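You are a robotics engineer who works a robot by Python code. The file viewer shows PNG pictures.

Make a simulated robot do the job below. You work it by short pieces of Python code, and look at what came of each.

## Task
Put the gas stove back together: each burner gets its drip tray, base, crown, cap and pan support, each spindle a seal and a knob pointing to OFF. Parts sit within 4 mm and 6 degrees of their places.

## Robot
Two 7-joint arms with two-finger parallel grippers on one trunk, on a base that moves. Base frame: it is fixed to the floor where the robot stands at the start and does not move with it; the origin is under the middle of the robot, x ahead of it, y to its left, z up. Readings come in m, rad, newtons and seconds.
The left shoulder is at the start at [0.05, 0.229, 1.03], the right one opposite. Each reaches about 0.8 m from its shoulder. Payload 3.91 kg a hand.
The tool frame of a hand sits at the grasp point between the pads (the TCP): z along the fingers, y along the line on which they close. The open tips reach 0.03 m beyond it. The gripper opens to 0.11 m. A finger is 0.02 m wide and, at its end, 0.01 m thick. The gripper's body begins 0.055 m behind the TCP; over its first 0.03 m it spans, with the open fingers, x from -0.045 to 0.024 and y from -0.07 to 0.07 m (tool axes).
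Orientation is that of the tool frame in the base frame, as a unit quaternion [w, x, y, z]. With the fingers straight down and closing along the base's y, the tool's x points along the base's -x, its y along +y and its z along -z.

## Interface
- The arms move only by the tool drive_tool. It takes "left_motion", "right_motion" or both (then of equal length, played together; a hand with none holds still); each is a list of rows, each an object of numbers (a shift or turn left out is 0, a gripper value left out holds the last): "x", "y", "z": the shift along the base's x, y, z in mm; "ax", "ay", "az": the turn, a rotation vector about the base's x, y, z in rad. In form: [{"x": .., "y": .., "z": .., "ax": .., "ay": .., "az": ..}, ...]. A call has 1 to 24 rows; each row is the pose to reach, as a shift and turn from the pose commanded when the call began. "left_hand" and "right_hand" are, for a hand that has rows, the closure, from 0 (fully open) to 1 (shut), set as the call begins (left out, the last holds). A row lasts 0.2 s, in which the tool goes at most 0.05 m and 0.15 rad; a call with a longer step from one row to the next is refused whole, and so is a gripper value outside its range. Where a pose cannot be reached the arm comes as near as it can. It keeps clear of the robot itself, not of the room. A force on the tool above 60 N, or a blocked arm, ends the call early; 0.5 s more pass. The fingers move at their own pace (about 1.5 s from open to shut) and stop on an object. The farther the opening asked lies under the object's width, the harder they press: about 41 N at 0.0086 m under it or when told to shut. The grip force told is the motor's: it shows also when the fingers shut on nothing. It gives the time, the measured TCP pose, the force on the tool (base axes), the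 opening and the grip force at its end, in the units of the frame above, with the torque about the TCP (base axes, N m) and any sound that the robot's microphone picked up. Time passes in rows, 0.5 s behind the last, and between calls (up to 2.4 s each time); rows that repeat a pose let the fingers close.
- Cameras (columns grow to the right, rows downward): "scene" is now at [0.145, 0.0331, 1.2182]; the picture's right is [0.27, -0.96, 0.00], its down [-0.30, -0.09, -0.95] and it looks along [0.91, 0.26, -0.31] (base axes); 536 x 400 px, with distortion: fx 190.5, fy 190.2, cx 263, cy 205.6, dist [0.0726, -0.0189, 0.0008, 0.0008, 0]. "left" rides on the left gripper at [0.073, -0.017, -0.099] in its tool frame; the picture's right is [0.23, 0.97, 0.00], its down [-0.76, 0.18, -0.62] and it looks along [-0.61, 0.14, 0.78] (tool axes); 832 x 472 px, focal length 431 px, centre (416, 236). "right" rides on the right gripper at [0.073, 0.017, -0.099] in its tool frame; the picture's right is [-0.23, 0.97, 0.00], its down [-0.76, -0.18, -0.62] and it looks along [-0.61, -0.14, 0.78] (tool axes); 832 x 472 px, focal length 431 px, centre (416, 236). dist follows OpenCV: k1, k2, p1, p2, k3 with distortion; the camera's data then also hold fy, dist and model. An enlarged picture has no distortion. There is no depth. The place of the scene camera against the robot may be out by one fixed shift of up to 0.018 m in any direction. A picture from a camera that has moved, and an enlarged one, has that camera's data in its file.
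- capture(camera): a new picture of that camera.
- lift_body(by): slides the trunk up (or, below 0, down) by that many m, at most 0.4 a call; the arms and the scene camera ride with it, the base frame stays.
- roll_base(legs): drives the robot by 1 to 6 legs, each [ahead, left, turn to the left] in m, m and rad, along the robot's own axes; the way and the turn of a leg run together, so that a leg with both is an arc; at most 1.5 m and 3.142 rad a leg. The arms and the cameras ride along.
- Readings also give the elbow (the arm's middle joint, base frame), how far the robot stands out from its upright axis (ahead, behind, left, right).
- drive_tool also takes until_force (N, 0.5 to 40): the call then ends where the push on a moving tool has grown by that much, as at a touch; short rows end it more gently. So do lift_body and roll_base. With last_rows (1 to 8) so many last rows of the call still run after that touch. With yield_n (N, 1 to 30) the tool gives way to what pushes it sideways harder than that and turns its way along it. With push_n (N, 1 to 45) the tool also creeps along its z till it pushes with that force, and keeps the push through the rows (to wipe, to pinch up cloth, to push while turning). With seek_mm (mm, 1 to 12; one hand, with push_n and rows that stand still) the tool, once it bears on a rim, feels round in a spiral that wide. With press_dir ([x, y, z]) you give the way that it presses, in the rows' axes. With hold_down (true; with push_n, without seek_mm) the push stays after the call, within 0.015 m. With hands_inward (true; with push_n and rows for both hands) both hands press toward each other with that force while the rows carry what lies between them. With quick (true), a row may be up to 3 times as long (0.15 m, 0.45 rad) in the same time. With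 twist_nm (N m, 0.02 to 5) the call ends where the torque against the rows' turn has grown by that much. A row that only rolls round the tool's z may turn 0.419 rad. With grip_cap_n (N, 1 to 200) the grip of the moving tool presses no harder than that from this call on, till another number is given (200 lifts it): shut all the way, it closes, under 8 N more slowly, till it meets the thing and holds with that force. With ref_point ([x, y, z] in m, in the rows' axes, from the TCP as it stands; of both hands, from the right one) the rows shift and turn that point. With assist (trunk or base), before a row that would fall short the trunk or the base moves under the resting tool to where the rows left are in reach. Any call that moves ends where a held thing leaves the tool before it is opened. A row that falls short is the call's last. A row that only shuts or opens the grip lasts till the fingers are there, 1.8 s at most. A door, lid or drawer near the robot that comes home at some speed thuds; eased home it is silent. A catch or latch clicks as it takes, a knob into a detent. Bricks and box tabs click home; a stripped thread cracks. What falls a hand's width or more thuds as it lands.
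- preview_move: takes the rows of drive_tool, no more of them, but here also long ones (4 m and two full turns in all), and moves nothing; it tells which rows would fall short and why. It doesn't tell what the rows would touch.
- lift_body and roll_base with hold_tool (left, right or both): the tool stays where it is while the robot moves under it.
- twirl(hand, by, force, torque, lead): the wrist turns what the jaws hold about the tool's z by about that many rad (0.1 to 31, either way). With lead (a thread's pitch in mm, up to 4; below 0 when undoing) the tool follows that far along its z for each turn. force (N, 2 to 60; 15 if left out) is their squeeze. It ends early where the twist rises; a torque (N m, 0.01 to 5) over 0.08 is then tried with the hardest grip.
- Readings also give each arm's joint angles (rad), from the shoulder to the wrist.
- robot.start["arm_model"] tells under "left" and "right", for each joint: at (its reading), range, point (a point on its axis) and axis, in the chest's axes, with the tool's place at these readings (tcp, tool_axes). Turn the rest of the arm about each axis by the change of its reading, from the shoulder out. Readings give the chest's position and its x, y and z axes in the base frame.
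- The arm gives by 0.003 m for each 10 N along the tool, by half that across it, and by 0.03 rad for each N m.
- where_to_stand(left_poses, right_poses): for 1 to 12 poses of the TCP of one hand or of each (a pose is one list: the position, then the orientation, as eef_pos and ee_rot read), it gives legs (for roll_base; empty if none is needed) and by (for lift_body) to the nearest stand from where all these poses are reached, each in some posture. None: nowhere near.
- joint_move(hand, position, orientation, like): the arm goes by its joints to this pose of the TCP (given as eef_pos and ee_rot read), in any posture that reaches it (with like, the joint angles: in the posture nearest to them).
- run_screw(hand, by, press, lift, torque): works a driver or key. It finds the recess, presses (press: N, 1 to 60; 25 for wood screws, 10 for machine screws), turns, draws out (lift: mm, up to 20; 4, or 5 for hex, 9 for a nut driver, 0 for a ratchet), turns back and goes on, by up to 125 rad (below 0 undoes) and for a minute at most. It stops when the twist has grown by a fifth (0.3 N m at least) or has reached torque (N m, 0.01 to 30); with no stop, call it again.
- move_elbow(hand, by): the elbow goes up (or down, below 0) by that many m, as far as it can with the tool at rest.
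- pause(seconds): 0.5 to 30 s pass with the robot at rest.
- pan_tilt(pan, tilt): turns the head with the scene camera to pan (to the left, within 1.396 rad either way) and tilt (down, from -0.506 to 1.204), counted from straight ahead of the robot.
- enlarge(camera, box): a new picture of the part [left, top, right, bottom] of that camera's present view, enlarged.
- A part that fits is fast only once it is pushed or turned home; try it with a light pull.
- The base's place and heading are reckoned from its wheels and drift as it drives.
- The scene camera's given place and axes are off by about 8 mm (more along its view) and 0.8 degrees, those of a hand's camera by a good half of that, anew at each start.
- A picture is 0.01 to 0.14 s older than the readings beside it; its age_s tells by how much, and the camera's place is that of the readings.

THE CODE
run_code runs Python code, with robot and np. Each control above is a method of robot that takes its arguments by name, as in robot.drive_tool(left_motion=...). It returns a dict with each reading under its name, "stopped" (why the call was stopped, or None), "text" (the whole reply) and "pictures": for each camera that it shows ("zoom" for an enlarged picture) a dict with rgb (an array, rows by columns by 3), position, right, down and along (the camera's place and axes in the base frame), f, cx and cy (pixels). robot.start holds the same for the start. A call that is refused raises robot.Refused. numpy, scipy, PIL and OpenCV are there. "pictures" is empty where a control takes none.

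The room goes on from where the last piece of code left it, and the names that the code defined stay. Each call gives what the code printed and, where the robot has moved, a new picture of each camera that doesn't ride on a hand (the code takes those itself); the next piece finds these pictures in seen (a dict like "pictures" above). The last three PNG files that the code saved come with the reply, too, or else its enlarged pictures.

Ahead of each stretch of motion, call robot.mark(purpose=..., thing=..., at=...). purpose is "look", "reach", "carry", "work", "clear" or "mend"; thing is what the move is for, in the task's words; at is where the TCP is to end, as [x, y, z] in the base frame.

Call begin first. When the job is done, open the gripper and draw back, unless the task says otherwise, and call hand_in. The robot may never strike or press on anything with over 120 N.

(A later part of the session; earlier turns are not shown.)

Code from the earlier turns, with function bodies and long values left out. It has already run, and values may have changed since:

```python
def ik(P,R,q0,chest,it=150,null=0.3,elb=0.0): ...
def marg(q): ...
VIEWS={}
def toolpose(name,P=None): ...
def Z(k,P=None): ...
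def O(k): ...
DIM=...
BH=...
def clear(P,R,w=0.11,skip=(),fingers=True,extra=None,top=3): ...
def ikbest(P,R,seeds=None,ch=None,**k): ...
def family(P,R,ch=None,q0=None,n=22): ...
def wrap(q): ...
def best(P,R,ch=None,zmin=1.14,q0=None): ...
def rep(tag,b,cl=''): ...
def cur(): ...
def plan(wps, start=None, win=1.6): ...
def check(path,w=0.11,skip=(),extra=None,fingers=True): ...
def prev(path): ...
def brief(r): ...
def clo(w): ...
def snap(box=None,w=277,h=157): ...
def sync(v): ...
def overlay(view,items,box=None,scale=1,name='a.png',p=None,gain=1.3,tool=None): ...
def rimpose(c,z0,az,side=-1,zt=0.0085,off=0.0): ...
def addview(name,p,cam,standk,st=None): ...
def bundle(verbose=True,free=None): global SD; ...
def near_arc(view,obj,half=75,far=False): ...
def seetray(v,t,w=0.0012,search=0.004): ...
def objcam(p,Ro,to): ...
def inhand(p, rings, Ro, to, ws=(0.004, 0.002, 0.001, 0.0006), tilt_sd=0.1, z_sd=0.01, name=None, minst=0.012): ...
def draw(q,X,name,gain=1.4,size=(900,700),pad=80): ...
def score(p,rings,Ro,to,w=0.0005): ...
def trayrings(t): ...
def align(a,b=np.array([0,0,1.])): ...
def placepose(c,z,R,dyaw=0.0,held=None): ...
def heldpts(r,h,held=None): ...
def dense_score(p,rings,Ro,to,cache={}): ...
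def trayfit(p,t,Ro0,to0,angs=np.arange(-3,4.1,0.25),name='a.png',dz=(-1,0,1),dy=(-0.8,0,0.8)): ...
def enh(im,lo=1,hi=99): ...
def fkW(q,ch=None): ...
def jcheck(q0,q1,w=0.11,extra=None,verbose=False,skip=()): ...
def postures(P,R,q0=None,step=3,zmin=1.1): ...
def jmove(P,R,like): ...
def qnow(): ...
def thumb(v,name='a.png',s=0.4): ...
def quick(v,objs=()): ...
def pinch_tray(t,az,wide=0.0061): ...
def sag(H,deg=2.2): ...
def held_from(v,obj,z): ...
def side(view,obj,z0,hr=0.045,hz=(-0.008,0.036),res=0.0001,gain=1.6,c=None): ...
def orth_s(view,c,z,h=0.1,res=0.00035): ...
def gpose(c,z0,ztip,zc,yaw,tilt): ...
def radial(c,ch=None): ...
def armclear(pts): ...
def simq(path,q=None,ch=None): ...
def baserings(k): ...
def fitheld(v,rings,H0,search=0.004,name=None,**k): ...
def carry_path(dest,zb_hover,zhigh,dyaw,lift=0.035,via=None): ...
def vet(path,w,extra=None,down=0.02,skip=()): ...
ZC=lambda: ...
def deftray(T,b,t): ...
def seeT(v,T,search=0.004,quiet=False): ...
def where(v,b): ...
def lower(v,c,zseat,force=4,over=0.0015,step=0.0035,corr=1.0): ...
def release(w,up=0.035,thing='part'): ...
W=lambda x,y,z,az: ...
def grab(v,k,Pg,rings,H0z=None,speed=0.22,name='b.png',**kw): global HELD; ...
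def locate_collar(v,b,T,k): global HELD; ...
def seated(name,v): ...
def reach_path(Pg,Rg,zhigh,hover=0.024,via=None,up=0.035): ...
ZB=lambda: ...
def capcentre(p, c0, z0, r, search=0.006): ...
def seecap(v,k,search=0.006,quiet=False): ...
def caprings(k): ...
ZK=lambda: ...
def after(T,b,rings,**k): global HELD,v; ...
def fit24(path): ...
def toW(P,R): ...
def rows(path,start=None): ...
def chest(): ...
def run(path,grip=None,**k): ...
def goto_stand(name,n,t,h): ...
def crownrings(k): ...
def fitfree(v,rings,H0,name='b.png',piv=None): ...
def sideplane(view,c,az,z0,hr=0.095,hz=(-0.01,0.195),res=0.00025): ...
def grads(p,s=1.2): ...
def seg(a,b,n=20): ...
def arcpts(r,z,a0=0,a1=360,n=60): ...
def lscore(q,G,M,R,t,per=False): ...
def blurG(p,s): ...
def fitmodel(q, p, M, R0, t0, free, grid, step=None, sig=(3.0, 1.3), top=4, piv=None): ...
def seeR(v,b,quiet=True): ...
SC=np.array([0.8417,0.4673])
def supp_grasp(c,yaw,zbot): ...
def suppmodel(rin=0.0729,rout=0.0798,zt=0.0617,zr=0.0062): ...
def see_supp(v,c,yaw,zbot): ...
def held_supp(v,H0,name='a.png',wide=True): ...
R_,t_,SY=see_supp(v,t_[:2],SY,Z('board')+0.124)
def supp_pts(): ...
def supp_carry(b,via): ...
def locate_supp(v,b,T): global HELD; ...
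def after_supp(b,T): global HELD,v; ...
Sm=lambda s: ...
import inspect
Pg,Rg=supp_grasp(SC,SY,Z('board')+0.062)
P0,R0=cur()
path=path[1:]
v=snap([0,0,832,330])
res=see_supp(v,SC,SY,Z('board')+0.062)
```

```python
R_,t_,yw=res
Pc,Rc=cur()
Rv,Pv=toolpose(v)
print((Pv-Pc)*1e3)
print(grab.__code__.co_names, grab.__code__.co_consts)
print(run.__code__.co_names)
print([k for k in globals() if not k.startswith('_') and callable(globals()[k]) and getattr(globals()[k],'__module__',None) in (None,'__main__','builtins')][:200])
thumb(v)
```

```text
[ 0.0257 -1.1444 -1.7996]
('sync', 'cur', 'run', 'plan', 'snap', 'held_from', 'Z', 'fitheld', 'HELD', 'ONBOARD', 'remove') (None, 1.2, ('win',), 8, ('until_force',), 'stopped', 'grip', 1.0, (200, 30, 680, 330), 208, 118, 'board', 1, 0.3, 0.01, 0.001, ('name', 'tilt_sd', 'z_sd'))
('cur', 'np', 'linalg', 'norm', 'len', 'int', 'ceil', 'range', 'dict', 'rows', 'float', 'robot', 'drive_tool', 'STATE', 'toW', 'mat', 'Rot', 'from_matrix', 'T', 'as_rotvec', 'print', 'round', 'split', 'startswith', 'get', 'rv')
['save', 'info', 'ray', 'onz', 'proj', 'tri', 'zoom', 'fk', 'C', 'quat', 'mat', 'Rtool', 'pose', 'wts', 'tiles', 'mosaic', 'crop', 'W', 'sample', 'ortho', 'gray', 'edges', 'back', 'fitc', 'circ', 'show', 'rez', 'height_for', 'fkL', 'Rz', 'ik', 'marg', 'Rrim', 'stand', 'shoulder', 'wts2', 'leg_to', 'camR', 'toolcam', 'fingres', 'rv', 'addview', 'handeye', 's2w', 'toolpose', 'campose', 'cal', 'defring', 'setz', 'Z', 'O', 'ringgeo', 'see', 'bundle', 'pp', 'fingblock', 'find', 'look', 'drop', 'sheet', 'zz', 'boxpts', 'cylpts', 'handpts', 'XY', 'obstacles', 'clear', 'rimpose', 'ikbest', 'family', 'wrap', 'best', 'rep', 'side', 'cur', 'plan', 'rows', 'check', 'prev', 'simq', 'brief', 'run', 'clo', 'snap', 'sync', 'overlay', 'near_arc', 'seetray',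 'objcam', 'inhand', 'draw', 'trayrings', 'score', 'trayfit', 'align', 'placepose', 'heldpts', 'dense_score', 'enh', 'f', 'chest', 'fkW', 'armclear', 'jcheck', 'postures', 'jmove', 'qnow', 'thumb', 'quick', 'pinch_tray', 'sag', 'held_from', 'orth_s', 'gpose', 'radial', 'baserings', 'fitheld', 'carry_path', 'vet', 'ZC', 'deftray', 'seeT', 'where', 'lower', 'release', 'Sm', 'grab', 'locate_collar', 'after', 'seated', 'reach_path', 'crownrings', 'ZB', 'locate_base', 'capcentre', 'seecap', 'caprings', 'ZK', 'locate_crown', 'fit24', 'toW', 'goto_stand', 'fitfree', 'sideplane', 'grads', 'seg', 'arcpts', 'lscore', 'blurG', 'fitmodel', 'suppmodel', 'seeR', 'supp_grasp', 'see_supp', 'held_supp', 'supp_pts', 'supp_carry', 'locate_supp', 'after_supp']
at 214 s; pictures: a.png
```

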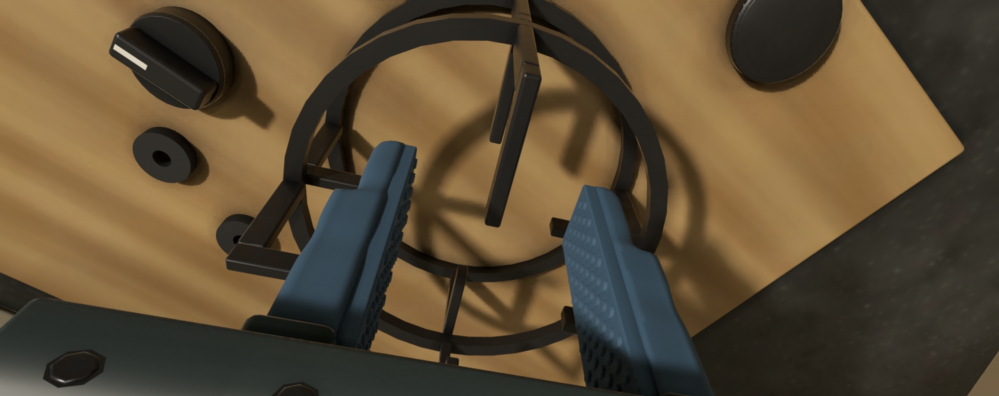

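```python
SC=t_[:2].copy(); SY=yw
Pg,Rg=supp_grasp(SC,SY,Z('board')+0.062)
robot.mark(purpose='reach',thing='pan support',at=[float(x) for x in Pg])
r=run(plan([(Pg,Rg,0.25)],win=1.2),until_force=8)
assert not r['stopped'], r['stopped']
r=run([(Pg,Rg)],grip=1.0,grip_cap_n=200)
H0=(Rg.T@R_,Rg.T@(t_-Pg))
print(r['text'][-300:])
```

```text
t 214.9 pos [0.8051 0.4401 1.0111] F [0.1, -0.5, -0.5] w 0.0444 gf 0.0 q [ 1.03  2.28 -1.64  1.19  2.1  -1.27  0.17] ez 1.28 cz 1.182 off [ 0.6  1.  -0.4] [-4. -1.  2.]
t 215.9 pos [0.8051 0.4398 1.0105] F [-1.2, -0.7, 0.6] w 0.0047 gf 40.9 q [ 1.03  2.28 -1.64  1.19  2.1  -1.27  0.17] ez 1.28 cz 1.182 off [ 0.6  0.7 -1. ] [-3. -3.  2.]
 of: [3.142, -3.142]
trunk travel left (down, up): [-0.403, 0.1]
robot x, y, heading: [0.3321, -0.1453, -0.709]
stands out: [0.45, 0.295, 0.799, 0.387]
chest position: [0.331, -0.1437, 1.1821]
chest axes: [[0.7595, -0.6505, 0.0], [0.6505, 0.7595, 0.0], [0.0, 0.0, 1.0]]
head pan, tilt: [1.051, 0.599]
at 216 s; pictures: scene
```

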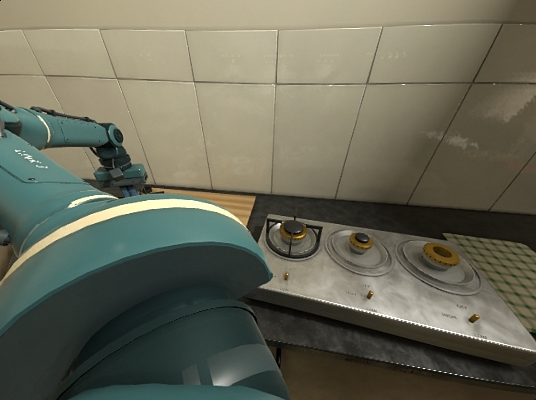

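```python
robot.mark(purpose='carry',thing='pan support',at=[float(O('b2')[0]),float(O('b2')[1]),1.013])
r=run(plan([(Pg+[0,0,0.025],Rg,0.3)],win=1.2))
v=snap([0,0,832,330])
HELD=held_supp(v,H0)
DIM['supp']=(0.081,0.062)
```

```text
t 217.0 pos [0.8039 0.4408 1.0357] F [-0.6, -0.1, -2.5] w 0.0047 gf 41.4 q [ 0.99  2.3  -1.57  1.18  2.11 -1.33  0.16] ez 1.29 cz 1.182 off [-0.6  1.7 -0.8] [-4.  1.  2.]
view L65 (991, 2499, 3)
fit [0.599, 0.599, 0.597, 0.597] [ 0.22 -0.45  0.59  0.47 -0.33  0.2 ]
at 217 s; pictures: scene, a.png
```

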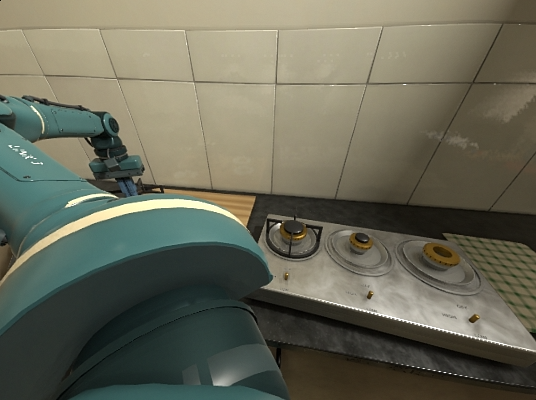

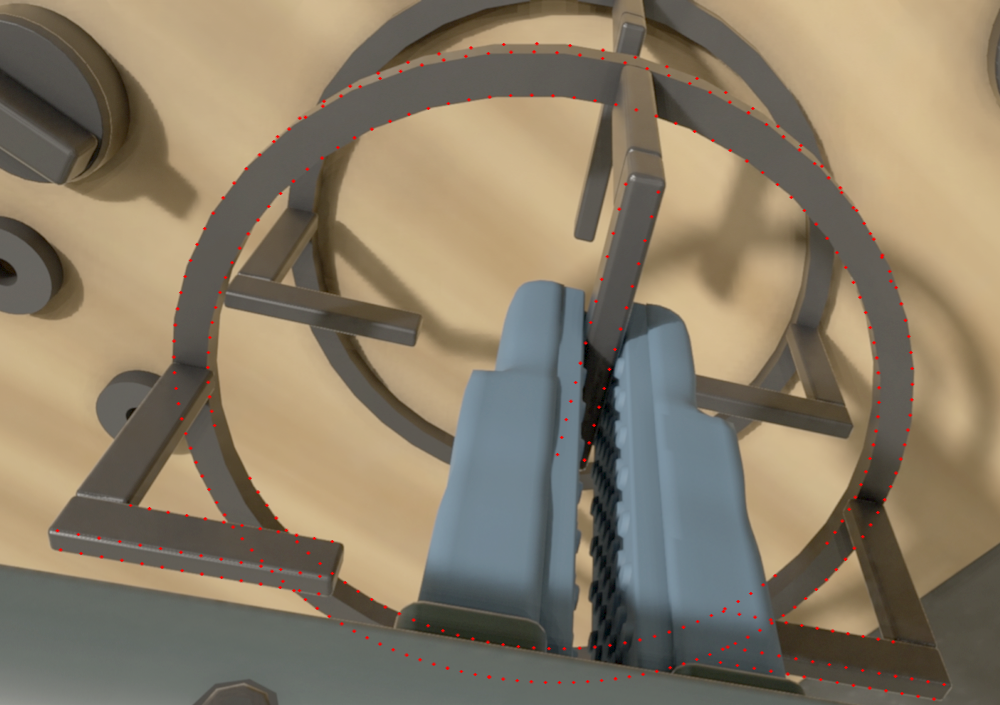

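```python
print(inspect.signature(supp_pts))
res=supp_carry('b2',[(0.84,0.33,1.085,0.1),(0.87,0.12,1.105,0.45),(0.865,-0.10,1.108,0.8)])
path=res[0] if isinstance(res,tuple) else res
vet(path,0.005,extra=supp_pts())
for P,R in path: print(np.round(P,3))
thumb(v)
```

```text
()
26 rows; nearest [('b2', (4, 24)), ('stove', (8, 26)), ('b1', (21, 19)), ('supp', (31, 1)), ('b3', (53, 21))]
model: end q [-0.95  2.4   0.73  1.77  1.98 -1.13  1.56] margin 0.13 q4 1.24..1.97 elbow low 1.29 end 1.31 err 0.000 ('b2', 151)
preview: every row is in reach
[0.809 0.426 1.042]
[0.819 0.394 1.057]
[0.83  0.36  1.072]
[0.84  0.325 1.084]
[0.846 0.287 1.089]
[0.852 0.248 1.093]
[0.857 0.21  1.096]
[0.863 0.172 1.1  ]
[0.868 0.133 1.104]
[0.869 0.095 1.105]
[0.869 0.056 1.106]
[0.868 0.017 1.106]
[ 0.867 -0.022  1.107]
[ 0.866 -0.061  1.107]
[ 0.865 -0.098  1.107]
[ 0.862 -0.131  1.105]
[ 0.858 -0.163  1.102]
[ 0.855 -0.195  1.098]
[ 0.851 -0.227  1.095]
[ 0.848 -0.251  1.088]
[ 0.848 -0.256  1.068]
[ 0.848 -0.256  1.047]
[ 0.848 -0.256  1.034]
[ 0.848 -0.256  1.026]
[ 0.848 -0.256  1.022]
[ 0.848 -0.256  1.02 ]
at 217 s; pictures: scene, a.png
```

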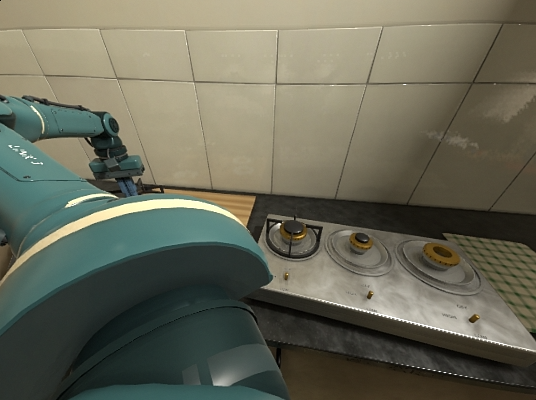

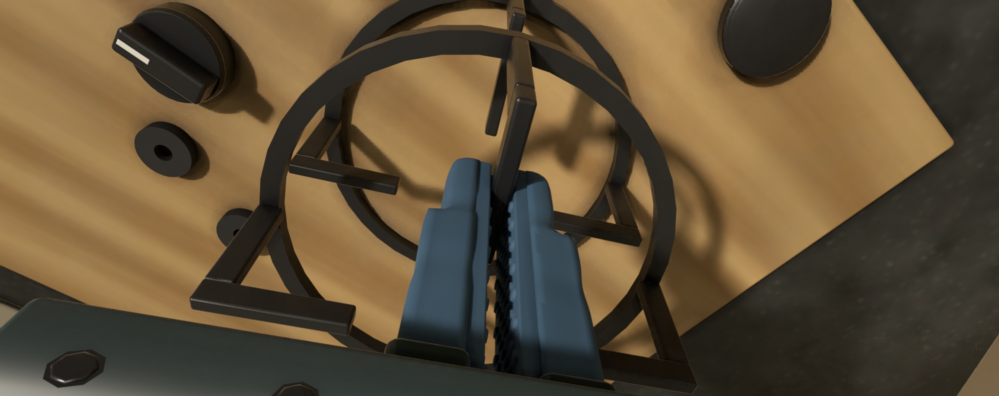

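```python
r=run(path)
v=snap([0,0,832,330])
res=locate_supp(v,'b2','T2')
print(res)
```

```text
t 223.1 pos [ 0.8481 -0.2543  1.0207] F [-0.3, -0.7, -2.9] w 0.0047 gf 40.9 q [-0.89  2.41  0.72  1.76  2.03 -1.16  1.53] ez 1.32 cz 1.182 off [0.2 1.6 0.3] [ 4.  3. -0.]
view L66 (991, 2499, 3)
L66 T2 floor d [-0.07  0.16] dr -0.16 n 179 rms 0.07
L66 T2 in d [-0.02  0.24] dr -0.10 n 176 rms 0.09
fit [0.591, 0.591, 0.591, 0.591] [ 0.    0.41  0.48 -0.25 -0.03 -0.3 ]
part - place, mm [0.21 1.02] bottom z above stove 8.9 tilt [1.9 1. ] mrad
v:L66 [-0.16 -0.23  0.34 -0.21  0.22 -0.02] +- [0.09 0.11 0.13 0.91 0.9  1.  ]
None
at 223 s; pictures: scene, a.png
```

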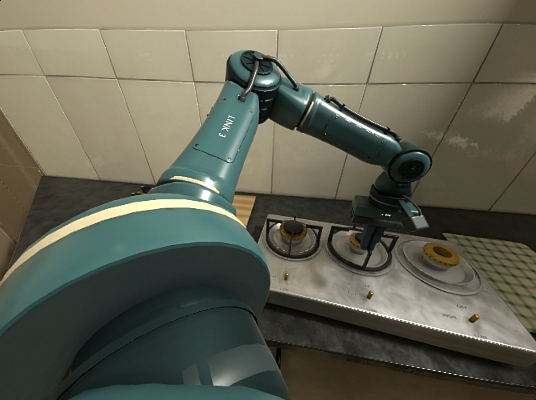

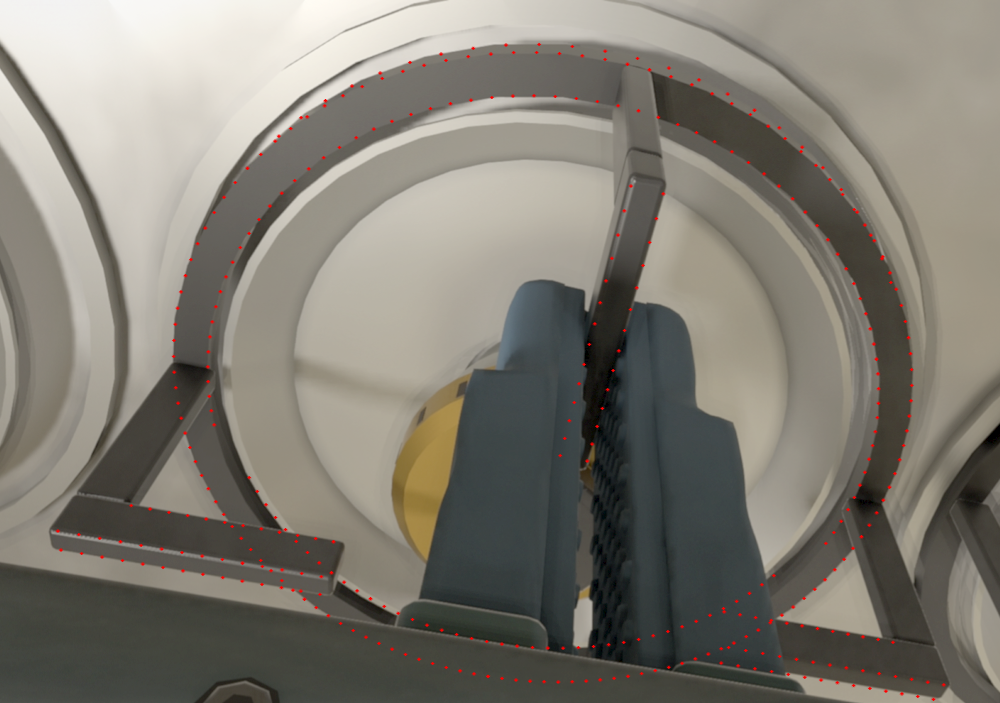

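```python
r=lower(v,O('b2'),Z('stove'),corr=0.9,step=0.0025)
after_supp('b2','T2')
print(list(VIEWS)[-1])
```

```text
t 225.2 pos [ 0.8467 -0.2558  1.0109] F [0.6, 0.5, -1.9] w 0.0047 gf 41.1 q [-0.91  2.42  0.71  1.76  2.01 -1.14  1.54] ez 1.32 cz 1.182 off [-1.4  0.1  0.4] [  6. -10.  -0.]
   >> stopped in row 5 (left hand): the force on the tool changed by as much as was asked; the commanded pose now lies on the row's line, as far along as the tool got
part bottom above its seat, mm: -1.1
view L67 (1201, 2499, 3)
fit [0.584, 0.581, 0.581, 0.576] [ 0.07 -0.05  0.04 -0.    0.11  0.01]
part - place, mm [ 1.08 -0.2 ] bottom z above stove 0.3 tilt [-3.4 -1.9] mrad
L67
at 225 s; pictures: scene, a.png
```

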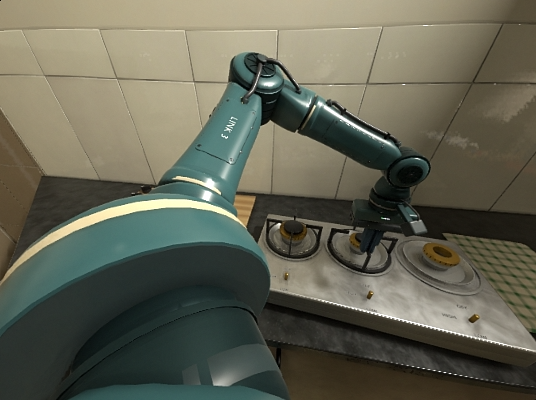

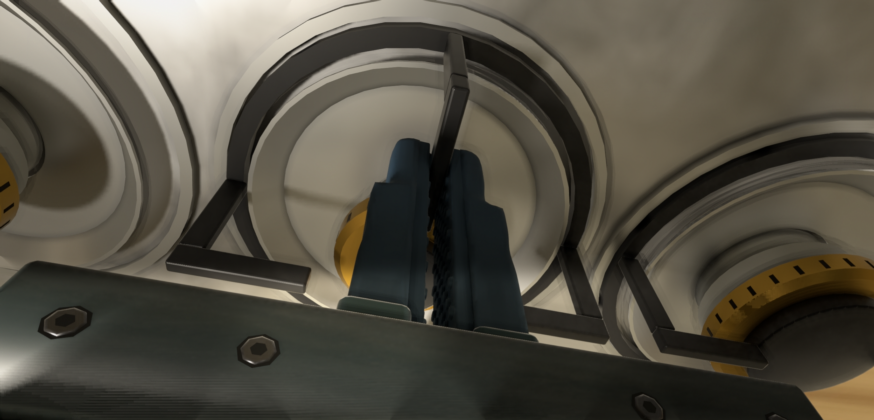

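```python
v='L67'; BH['b2']=[(.081,.062)]
P0,R0=cur(); Rv,Pv=toolpose(v); print((Pv-P0)*1e3)
print(O('capM'),radial(O('capM')))
for gy in (45,55,65):
    GY=np.radians(gy); GT=0
    Pg,Rg=gpose(O('capM'),Z('board'),0.0052,0.008,GY,GT)
    path=reach_path(Pg,Rg,1.075,hover=0.020,via=[(0.885,-0.08,1.075,0.2),(0.885,0.17,1.07,0.5),(0.80,0.40,1.01,0.85)],up=0.035)
    print(gy); vet(path,0.064)
for P,R in path: print(np.round(P,3))
thumb(v)
```

```text
[ 1.9136 -0.6416  1.0939]
[0.6972 0.502 ] (np.float64(1.2259481475496865), np.float64(0.5350036975863959))
45
25 rows; nearest [('b2', (-16, 1)), ('supp', (1, 21)), ('capM', (15, 25)), ('sealC', (18, 25)), ('board', (25, 25))]
model: end q [-0.92  0.65  1.74  1.1   0.83 -1.8  -0.03] margin 0.00 q4 1.10..1.94 elbow low 1.04 end 1.04 err 0.020 ('supp', 121)
preview: every row is in reach
55
25 rows; nearest [('b2', (-16, 1)), ('supp', (1, 21)), ('capM', (15, 25)), ('sealC', (21, 25)), ('board', (25, 25))]
model: end q [-0.92  0.65  1.74  1.1   0.83 -1.8   0.14] margin 0.00 q4 1.10..1.94 elbow low 1.04 end 1.04 err 0.020 ('supp', 121)
preview: every row is in reach
65
25 rows; nearest [('b2', (-16, 1)), ('supp', (1, 21)), ('capM', (15, 25)), ('board', (25, 25)), ('sealC', (26, 25))]
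model: end q [-0.92  0.65  1.74  1.09  0.83 -1.8   0.32] margin 0.00 q4 1.09..1.94 elbow low 1.04 end 1.04 err 0.020 ('supp', 121)
preview: every row is in reach
[ 0.847 -0.256  1.011]
[ 0.847 -0.256  1.021]
[ 0.848 -0.248  1.042]
[ 0.856 -0.211  1.053]
[ 0.866 -0.166  1.061]
[ 0.876 -0.121  1.068]
[ 0.884 -0.076  1.074]
[ 0.885 -0.029  1.074]
[0.885 0.018 1.073]
[0.885 0.065 1.072]
[0.885 0.111 1.071]
[0.884 0.158 1.07 ]
[0.873 0.202 1.062]
[0.858 0.244 1.051]
[0.842 0.287 1.039]
[0.826 0.33  1.028]
[0.81  0.372 1.017]
[0.792 0.406 1.005]
[0.771 0.428 0.992]
[0.75  0.449 0.979]
[0.729 0.471 0.965]
[0.708 0.491 0.952]
[0.697 0.502 0.938]
[0.697 0.502 0.929]
[0.697 0.502 0.927]
at 225 s; pictures: scene, a.png
```

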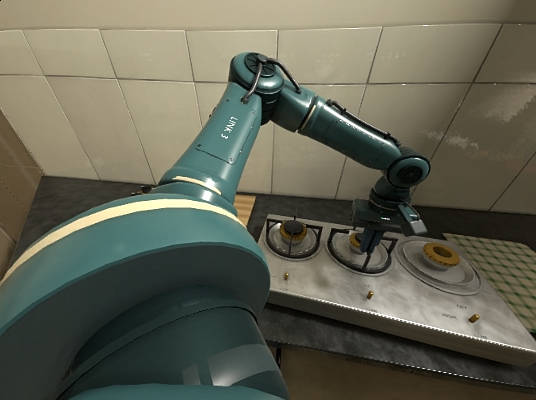

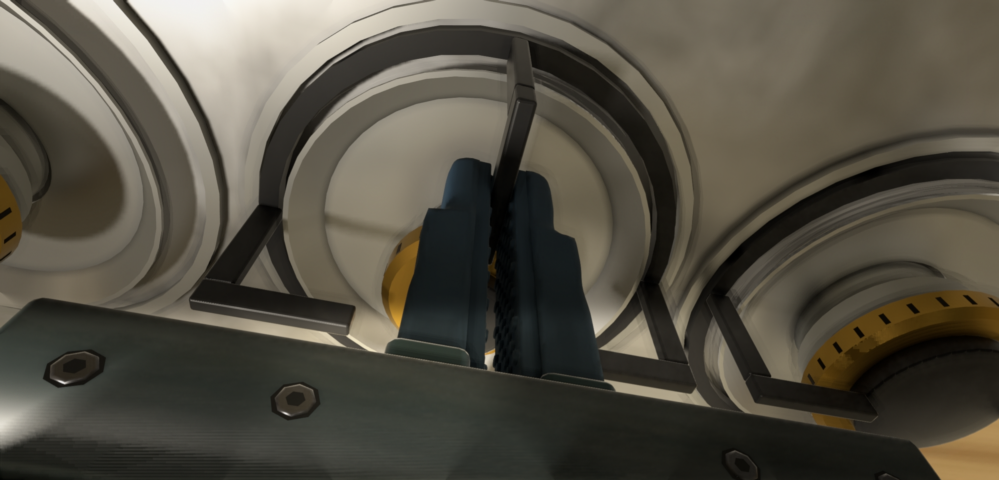

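```python
GY=np.radians(58); GT=0
Pg,Rg=gpose(O('capM'),Z('board'),0.0052,0.008,GY,GT)
path=reach_path(Pg,Rg,1.075,hover=0.020,via=[(0.875,-0.08,1.07,0.2),(0.865,0.17,1.065,0.5),(0.77,0.40,1.02,0.85),(0.708,0.488,0.985,0.97)],up=0.035)
vet(path,0.064)
for P,R in path: print(np.round(P,3))
thumb(v)
```

```text
24 rows; nearest [('b2', (-16, 1)), ('supp', (14, 23)), ('capM', (15, 24)), ('sealC', (23, 24)), ('board', (25, 24))]
model: end q [-0.92  0.65  1.74  1.09  0.83 -1.8   0.19] margin 0.00 q4 1.09..2.00 elbow low 1.04 end 1.04 err 0.017 ('supp', 121)
preview: every row is in reach
[ 0.847 -0.256  1.011]
[ 0.847 -0.256  1.021]
[ 0.848 -0.248  1.042]
[ 0.854 -0.211  1.052]
[ 0.861 -0.166  1.058]
[ 0.868 -0.12   1.064]
[ 0.874 -0.075  1.069]
[ 0.873 -0.028  1.069]
[0.871 0.018 1.068]
[0.869 0.065 1.067]
[0.867 0.111 1.066]
[0.864 0.157 1.065]
[0.852 0.201 1.059]
[0.835 0.243 1.051]
[0.817 0.285 1.042]
[0.8   0.328 1.034]
[0.782 0.37  1.026]
[0.762 0.41  1.015]
[0.737 0.447 1.001]
[0.714 0.48  0.985]
[0.701 0.497 0.96 ]
[0.697 0.502 0.938]
[0.697 0.502 0.929]
[0.697 0.502 0.927]
at 225 s; pictures: scene, a.png
```

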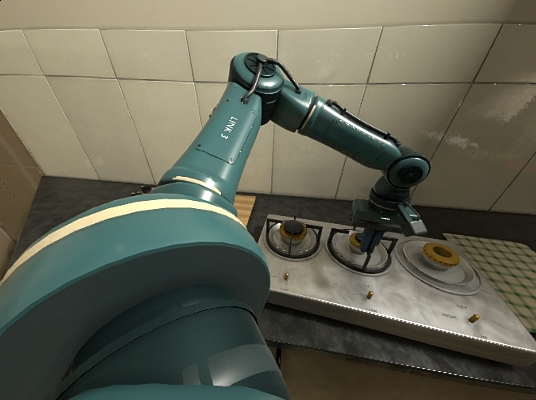

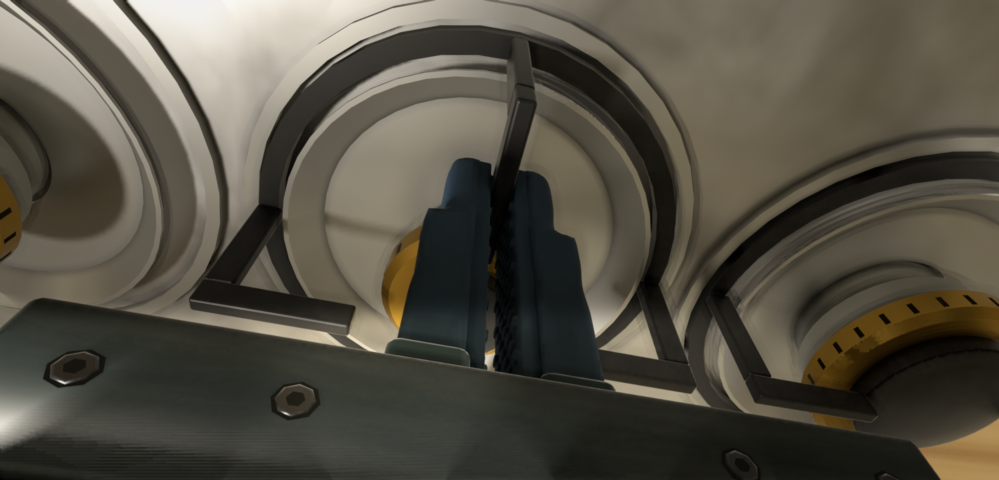

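```python
robot.mark(purpose='reach',thing='medium cap',at=[float(x) for x in Pg])
r=run(path,grip=clo(0.064))
v=snap([0,0,832,330]); seecap(v,'capM'); quick(v,['capM'])
print(O('capM'))
P0,R0=cur(); Rv,Pv=toolpose(v); print((Pv-P0)*1e3)
thumb(v)
```

```text
t 231.3 pos [0.6973 0.5014 0.9275] F [-0.4, 0.2, -0.2] w 0.0639 gf 0.0 q [-1.02  0.66  1.73  1.09  0.96 -1.79  0.23] ez 1.06 cz 1.182 off [ 0.1 -0.6  0.3] [-12.  -2.  -5.]
view L68 (991, 2499, 3)
L68 capM top d [0.34 0.42] dr 0.37 n 96 rms 0.02
L68 capM low d [0.49 0.86] dr 0.45 n 101 rms 0.05
[0.6972 0.502 ]
[ 0.4574  0.2016 -1.994 ]
at 231 s; pictures: scene, a.png
```

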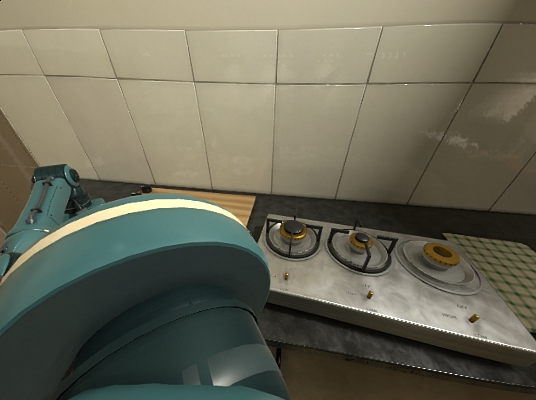

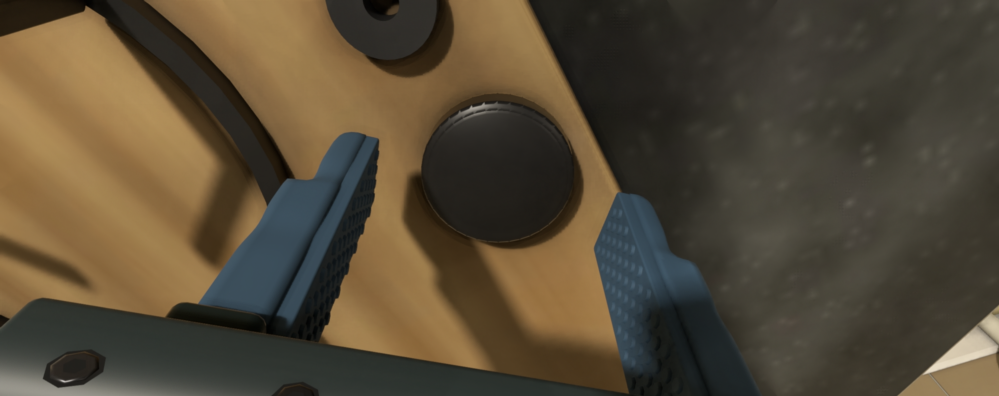

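```python
Pg,_=gpose(O('capM'),Z('board'),0.0045,0.008,GY,GT)
v=grab(v,'capM',Pg,caprings('capM'),speed=0.2,grip_cap_n=32)
print(HELD)
```

```text
t 232.8 pos [0.698  0.5008 0.9063] F [0.2, 0.5, -0.3] w 0.0639 gf 0.1 q [-0.99  0.65  1.69  1.08  0.94 -1.76  0.22] ez 1.06 cz 1.182 off [ 0.8 -1.2 -0.2] [ 2. -0. -0.]
t 233.9 pos [0.7    0.5016 0.9086] F [0.5, 0.0, -0.1] w 0.0446 gf 31.5 q [-0.99  0.66  1.69  1.08  0.94 -1.76  0.22] ez 1.06 cz 1.182 off [ 2.7 -0.3  2.1] [ 2. -0. -0.]
view L69 (1200, 1920, 3)
in hand: shift [-0.11 -0.86  2.07] tilt deg [-0.35  0.01] inliers  115/150(-0.01) 142/149(0.03) | at [ 0.19 -0.09 34.28]
(array([[-0.5341, -0.8454,  0.0054],
       [-0.8454,  0.5341, -0.0048],
       [ 0.0012, -0.0071, -1.    ]]), array([ 0.0002, -0.0001,  0.0343]))
at 234 s; pictures: scene, b.png
```

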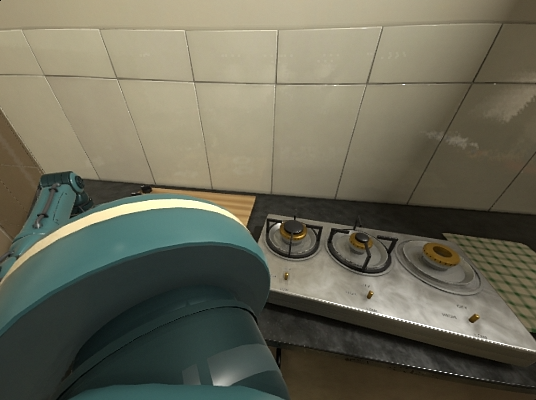

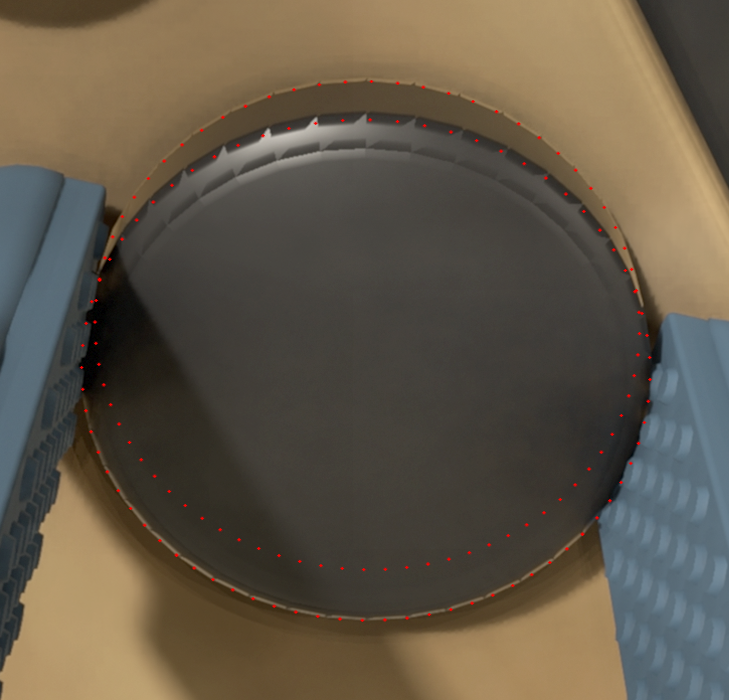

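```python
sync(v)
for dy in (-70,-90):
    path,Pe,Re=carry_path(O('C3'),ZK()+0.006,1.075,np.radians(dy),via=[(0.712,0.487,0.99,0.03),(0.78,0.39,1.035,0.15),(0.875,0.17,1.07,0.4),(0.90,-0.08,1.075,0.65),(0.905,-0.33,1.07,0.92)])
    vet(path,0.046,extra=heldpts(0.0226,0.0115))
for P,R in path: print(np.round(P,3))
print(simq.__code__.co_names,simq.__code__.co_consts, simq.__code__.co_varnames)
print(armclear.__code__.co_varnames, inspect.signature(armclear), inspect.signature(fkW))
print(r['text'] if isinstance(r,dict) else '')
thumb(v)
```

```text
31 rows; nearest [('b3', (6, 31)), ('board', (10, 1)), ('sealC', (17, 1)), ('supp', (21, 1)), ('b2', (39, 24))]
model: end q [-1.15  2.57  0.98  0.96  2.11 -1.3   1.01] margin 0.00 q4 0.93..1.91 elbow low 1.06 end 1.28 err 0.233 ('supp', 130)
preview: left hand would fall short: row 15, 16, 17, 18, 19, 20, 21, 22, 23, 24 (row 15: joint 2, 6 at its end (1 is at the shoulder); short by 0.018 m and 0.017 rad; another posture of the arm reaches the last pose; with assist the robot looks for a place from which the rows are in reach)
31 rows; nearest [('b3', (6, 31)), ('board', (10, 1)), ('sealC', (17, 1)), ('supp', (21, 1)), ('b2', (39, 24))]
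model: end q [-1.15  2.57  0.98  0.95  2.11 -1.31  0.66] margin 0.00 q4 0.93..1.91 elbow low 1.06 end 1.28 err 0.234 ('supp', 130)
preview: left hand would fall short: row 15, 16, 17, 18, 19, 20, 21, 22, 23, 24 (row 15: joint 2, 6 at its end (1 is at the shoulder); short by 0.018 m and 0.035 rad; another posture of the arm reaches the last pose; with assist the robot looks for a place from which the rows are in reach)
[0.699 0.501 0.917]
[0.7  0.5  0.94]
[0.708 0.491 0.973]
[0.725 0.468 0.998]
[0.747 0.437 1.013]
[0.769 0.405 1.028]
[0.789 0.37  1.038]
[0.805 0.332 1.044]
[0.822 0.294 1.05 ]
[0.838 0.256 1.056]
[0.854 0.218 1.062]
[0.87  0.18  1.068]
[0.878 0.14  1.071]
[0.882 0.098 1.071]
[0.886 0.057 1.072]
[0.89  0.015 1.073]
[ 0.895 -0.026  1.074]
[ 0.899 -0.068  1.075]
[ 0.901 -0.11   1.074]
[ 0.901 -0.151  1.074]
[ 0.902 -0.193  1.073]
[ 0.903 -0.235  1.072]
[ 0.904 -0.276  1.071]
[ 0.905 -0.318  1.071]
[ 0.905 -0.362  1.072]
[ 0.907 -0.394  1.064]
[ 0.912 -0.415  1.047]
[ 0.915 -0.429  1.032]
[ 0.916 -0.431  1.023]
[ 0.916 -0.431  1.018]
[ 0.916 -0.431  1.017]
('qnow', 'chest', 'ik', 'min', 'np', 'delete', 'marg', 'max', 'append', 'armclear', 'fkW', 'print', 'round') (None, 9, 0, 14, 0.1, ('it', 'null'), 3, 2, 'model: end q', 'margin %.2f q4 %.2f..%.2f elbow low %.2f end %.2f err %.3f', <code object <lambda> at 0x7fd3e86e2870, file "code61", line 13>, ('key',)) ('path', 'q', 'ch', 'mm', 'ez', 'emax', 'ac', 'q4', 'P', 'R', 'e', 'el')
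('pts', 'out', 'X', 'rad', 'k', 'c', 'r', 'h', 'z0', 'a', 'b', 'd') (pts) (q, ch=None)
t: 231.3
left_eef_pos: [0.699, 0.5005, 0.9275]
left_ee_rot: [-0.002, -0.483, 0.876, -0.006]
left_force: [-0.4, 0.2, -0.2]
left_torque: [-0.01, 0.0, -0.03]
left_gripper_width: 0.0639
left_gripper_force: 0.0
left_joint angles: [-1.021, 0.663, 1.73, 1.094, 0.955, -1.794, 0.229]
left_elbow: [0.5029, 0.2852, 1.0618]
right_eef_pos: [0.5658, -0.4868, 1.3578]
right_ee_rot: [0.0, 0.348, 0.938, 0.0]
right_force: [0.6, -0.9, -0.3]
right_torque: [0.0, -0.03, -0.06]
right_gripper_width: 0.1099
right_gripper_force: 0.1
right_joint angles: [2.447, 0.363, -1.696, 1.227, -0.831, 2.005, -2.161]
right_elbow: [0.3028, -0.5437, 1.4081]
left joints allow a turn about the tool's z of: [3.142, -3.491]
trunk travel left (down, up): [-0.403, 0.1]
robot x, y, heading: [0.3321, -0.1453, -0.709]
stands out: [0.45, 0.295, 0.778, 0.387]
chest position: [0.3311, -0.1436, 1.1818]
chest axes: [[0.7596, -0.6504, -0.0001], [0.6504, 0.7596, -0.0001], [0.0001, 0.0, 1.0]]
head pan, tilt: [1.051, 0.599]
at 234 s; pictures: scene, a.png
```

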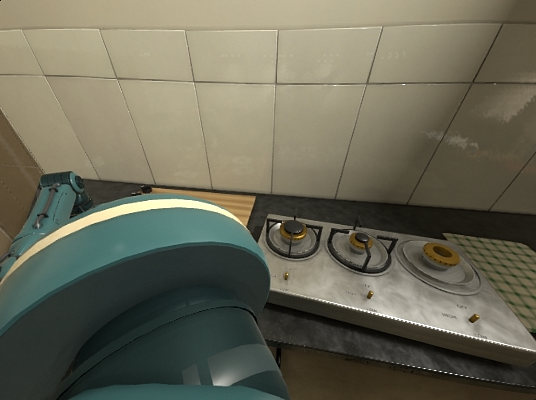

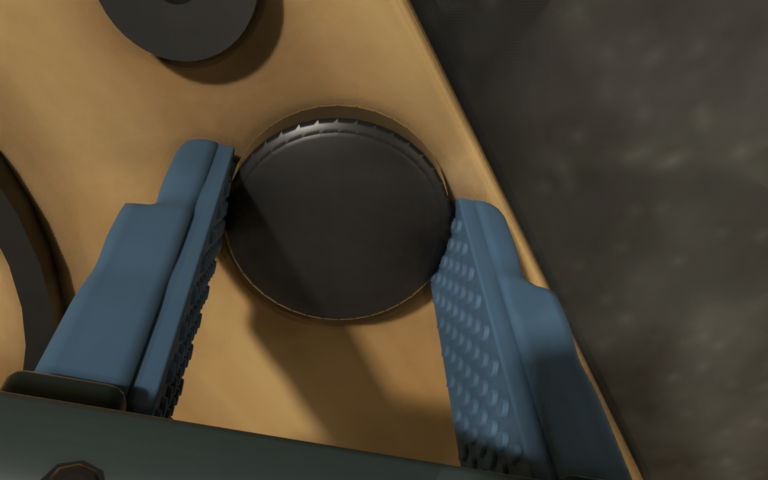

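```python
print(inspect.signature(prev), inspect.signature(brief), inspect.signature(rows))
opts={'wide':[(0.712,0.487,0.99,0.03),(0.80,0.39,1.03,0.15),(0.93,0.17,1.06,0.4),(0.97,-0.08,1.065,0.65),(0.93,-0.33,1.06,0.92)],
'wider':[(0.712,0.487,0.99,0.03),(0.83,0.39,1.02,0.15),(0.97,0.17,1.05,0.4),(1.01,-0.08,1.06,0.65),(0.95,-0.33,1.06,0.92)],
'low':[(0.712,0.487,0.99,0.03),(0.79,0.38,1.0,0.15),(0.885,0.15,1.04,0.4),(0.90,-0.08,1.06,0.65),(0.905,-0.33,1.06,0.92)]}
for k,via in opts.items():
    path,Pe,Re=carry_path(O('C3'),ZK()+0.006,1.06,np.radians(-80),via=via)
    print(k); vet(path,0.046,extra=heldpts(0.0226,0.0115))
thumb(v)
```

```text
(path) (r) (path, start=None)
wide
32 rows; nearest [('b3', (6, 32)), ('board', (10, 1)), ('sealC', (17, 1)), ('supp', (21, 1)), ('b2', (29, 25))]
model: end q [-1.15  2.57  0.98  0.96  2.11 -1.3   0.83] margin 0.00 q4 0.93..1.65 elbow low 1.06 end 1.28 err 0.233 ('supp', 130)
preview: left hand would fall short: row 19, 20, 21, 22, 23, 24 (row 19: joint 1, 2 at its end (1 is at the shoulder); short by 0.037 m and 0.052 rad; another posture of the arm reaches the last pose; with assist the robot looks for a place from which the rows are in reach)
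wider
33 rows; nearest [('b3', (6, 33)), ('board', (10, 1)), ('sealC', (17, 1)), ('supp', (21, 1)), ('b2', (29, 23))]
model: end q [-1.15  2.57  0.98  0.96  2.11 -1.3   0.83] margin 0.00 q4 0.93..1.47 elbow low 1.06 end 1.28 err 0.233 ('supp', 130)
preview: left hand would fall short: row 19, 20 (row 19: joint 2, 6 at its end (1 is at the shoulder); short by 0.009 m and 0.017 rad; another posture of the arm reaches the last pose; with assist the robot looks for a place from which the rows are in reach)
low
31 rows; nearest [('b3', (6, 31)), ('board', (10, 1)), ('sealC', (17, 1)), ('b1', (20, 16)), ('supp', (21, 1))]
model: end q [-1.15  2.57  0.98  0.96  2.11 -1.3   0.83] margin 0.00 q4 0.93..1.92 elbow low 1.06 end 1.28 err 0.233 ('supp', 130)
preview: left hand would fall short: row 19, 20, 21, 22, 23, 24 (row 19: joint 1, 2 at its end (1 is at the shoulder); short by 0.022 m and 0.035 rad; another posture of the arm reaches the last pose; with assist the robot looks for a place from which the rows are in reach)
at 234 s; pictures: scene, a.png
```

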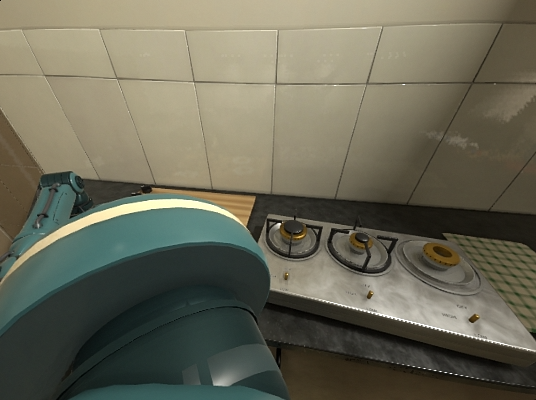

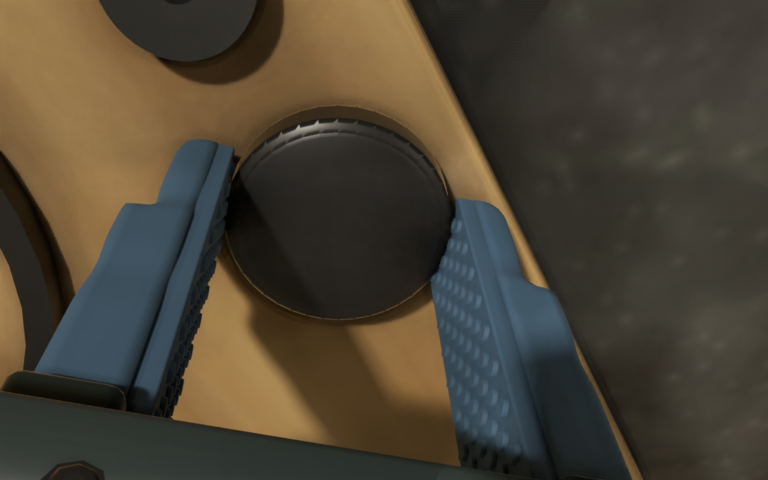

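```python
am=robot.start['arm_model']['left']
print(am.keys() if isinstance(am,dict) else type(am))
import json
print(json.dumps(am)[:1500])
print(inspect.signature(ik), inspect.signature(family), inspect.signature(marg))
print(qnow(), chest())
out=fkW(qnow()); print(type(out), [getattr(o,'shape',None) for o in out]); print(out[-1])
thumb(v)
```

```text
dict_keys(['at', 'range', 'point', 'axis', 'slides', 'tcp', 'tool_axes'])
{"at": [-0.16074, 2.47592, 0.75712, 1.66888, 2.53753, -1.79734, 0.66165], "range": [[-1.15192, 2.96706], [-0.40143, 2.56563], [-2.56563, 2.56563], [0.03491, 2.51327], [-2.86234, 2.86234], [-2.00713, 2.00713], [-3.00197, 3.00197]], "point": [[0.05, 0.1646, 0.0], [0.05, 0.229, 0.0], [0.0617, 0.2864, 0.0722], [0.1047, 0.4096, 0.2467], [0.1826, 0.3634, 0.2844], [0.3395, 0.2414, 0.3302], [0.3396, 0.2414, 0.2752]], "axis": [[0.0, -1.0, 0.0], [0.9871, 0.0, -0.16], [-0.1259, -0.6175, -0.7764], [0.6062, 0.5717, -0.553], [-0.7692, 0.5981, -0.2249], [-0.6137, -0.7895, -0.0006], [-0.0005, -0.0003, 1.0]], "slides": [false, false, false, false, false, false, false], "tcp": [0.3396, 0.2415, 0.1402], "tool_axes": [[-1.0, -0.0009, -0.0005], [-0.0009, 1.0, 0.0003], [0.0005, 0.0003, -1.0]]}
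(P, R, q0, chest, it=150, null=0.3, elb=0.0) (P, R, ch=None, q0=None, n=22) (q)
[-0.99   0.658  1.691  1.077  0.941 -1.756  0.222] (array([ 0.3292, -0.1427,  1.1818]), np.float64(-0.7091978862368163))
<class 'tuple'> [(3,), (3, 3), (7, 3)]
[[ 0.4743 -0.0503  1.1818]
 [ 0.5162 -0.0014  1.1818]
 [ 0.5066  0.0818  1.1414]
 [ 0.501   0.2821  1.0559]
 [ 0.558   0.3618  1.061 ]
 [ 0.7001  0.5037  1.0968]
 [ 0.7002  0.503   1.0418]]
at 234 s; pictures: a.png
```

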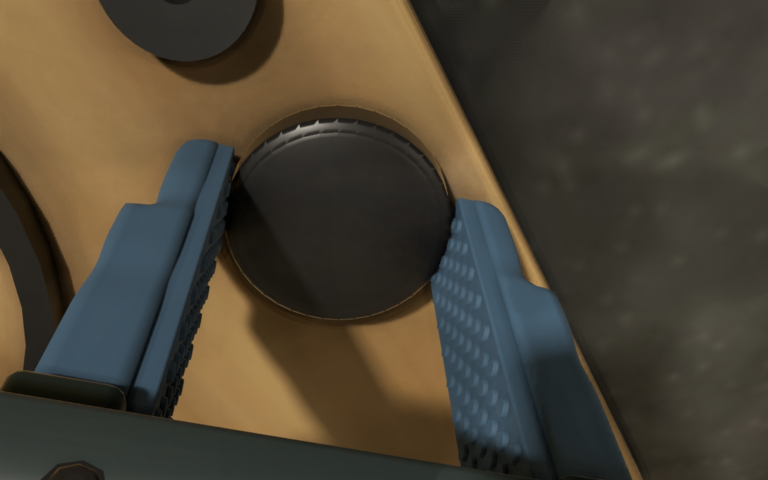

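```python
def pv(path):
    n=len(path); idx=sorted(set(np.round(np.linspace(0,n-1,min(n,24))).astype(int)))
    rr=robot.preview_move(left_motion=rows([path[i] for i in idx]))
    return rr['text'][:260].replace('\n',' | ')
S=np.array([0.516,-0.001])
def pol(az,d): return S+d*np.array([np.cos(np.radians(az)),np.sin(np.radians(az))])
res={}
for d in (0.42,0.48,0.54):
  for z1 in (0.97,1.01):
    via=[(0.712,0.487,0.985,0.03),(*pol(52,0.48+0.3*(d-0.48)),0.995,0.15),(*pol(22,d),z1,0.4),(*pol(-8,d),1.055,0.65),(*pol(-35,max(d,0.52)),1.06,0.9)]
    path,Pe,Re=carry_path(O('C3'),ZK()+0.006,1.06,np.radians(-80),via=via)
    res[(d,z1)]=path
    print(d,z1,len(path),pv(path))
thumb(v)
```

```text
0.42 0.97 31 left hand would fall short: row 20, 21, 22, 23, 24 (row 20: joint 1, 2 at its end (1 is at the shoulder); short by 0.069 m and 0.087 rad; another posture of the arm reaches the last pose; with assist the robot looks for a place from which the rows are in reach
0.42 1.01 31 left hand would fall short: row 20, 21, 22, 23, 24 (row 20: joint 1, 2 at its end (1 is at the shoulder); short by 0.07 m and 0.087 rad; another posture of the arm reaches the last pose; with assist the robot looks for a place from which the rows are in reach)
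0.48 0.97 32 left hand would fall short: row 20, 21, 22, 23, 24 (row 20: joint 1, 2 at its end (1 is at the shoulder); short by 0.072 m and 0.087 rad; another posture of the arm reaches the last pose; with assist the robot looks for a place from which the rows are in reach
0.48 1.01 32 left hand would fall short: row 20, 21, 22, 23, 24 (row 20: joint 1, 2 at its end (1 is at the shoulder); short by 0.074 m and 0.087 rad; another posture of the arm reaches the last pose; with assist the robot looks for a place from which the rows are in reach
0.54 0.97 34 left hand would fall short: row 20 (row 20: joint 2, 6 at its end (1 is at the shoulder); short by 0.009 m and 0.017 rad; another posture of the arm reaches the last pose; with assist the robot looks for a place from which the rows are in reach)
0.54 1.01 33 left hand would fall short: row 20 (row 20: joint 2, 6 at its end (1 is at the shoulder); short by 0.005 m and 0.0 rad; another posture of the arm reaches the last pose; with assist the robot looks for a place from which the rows are in reach)
at 234 s; pictures: scene, a.png
```

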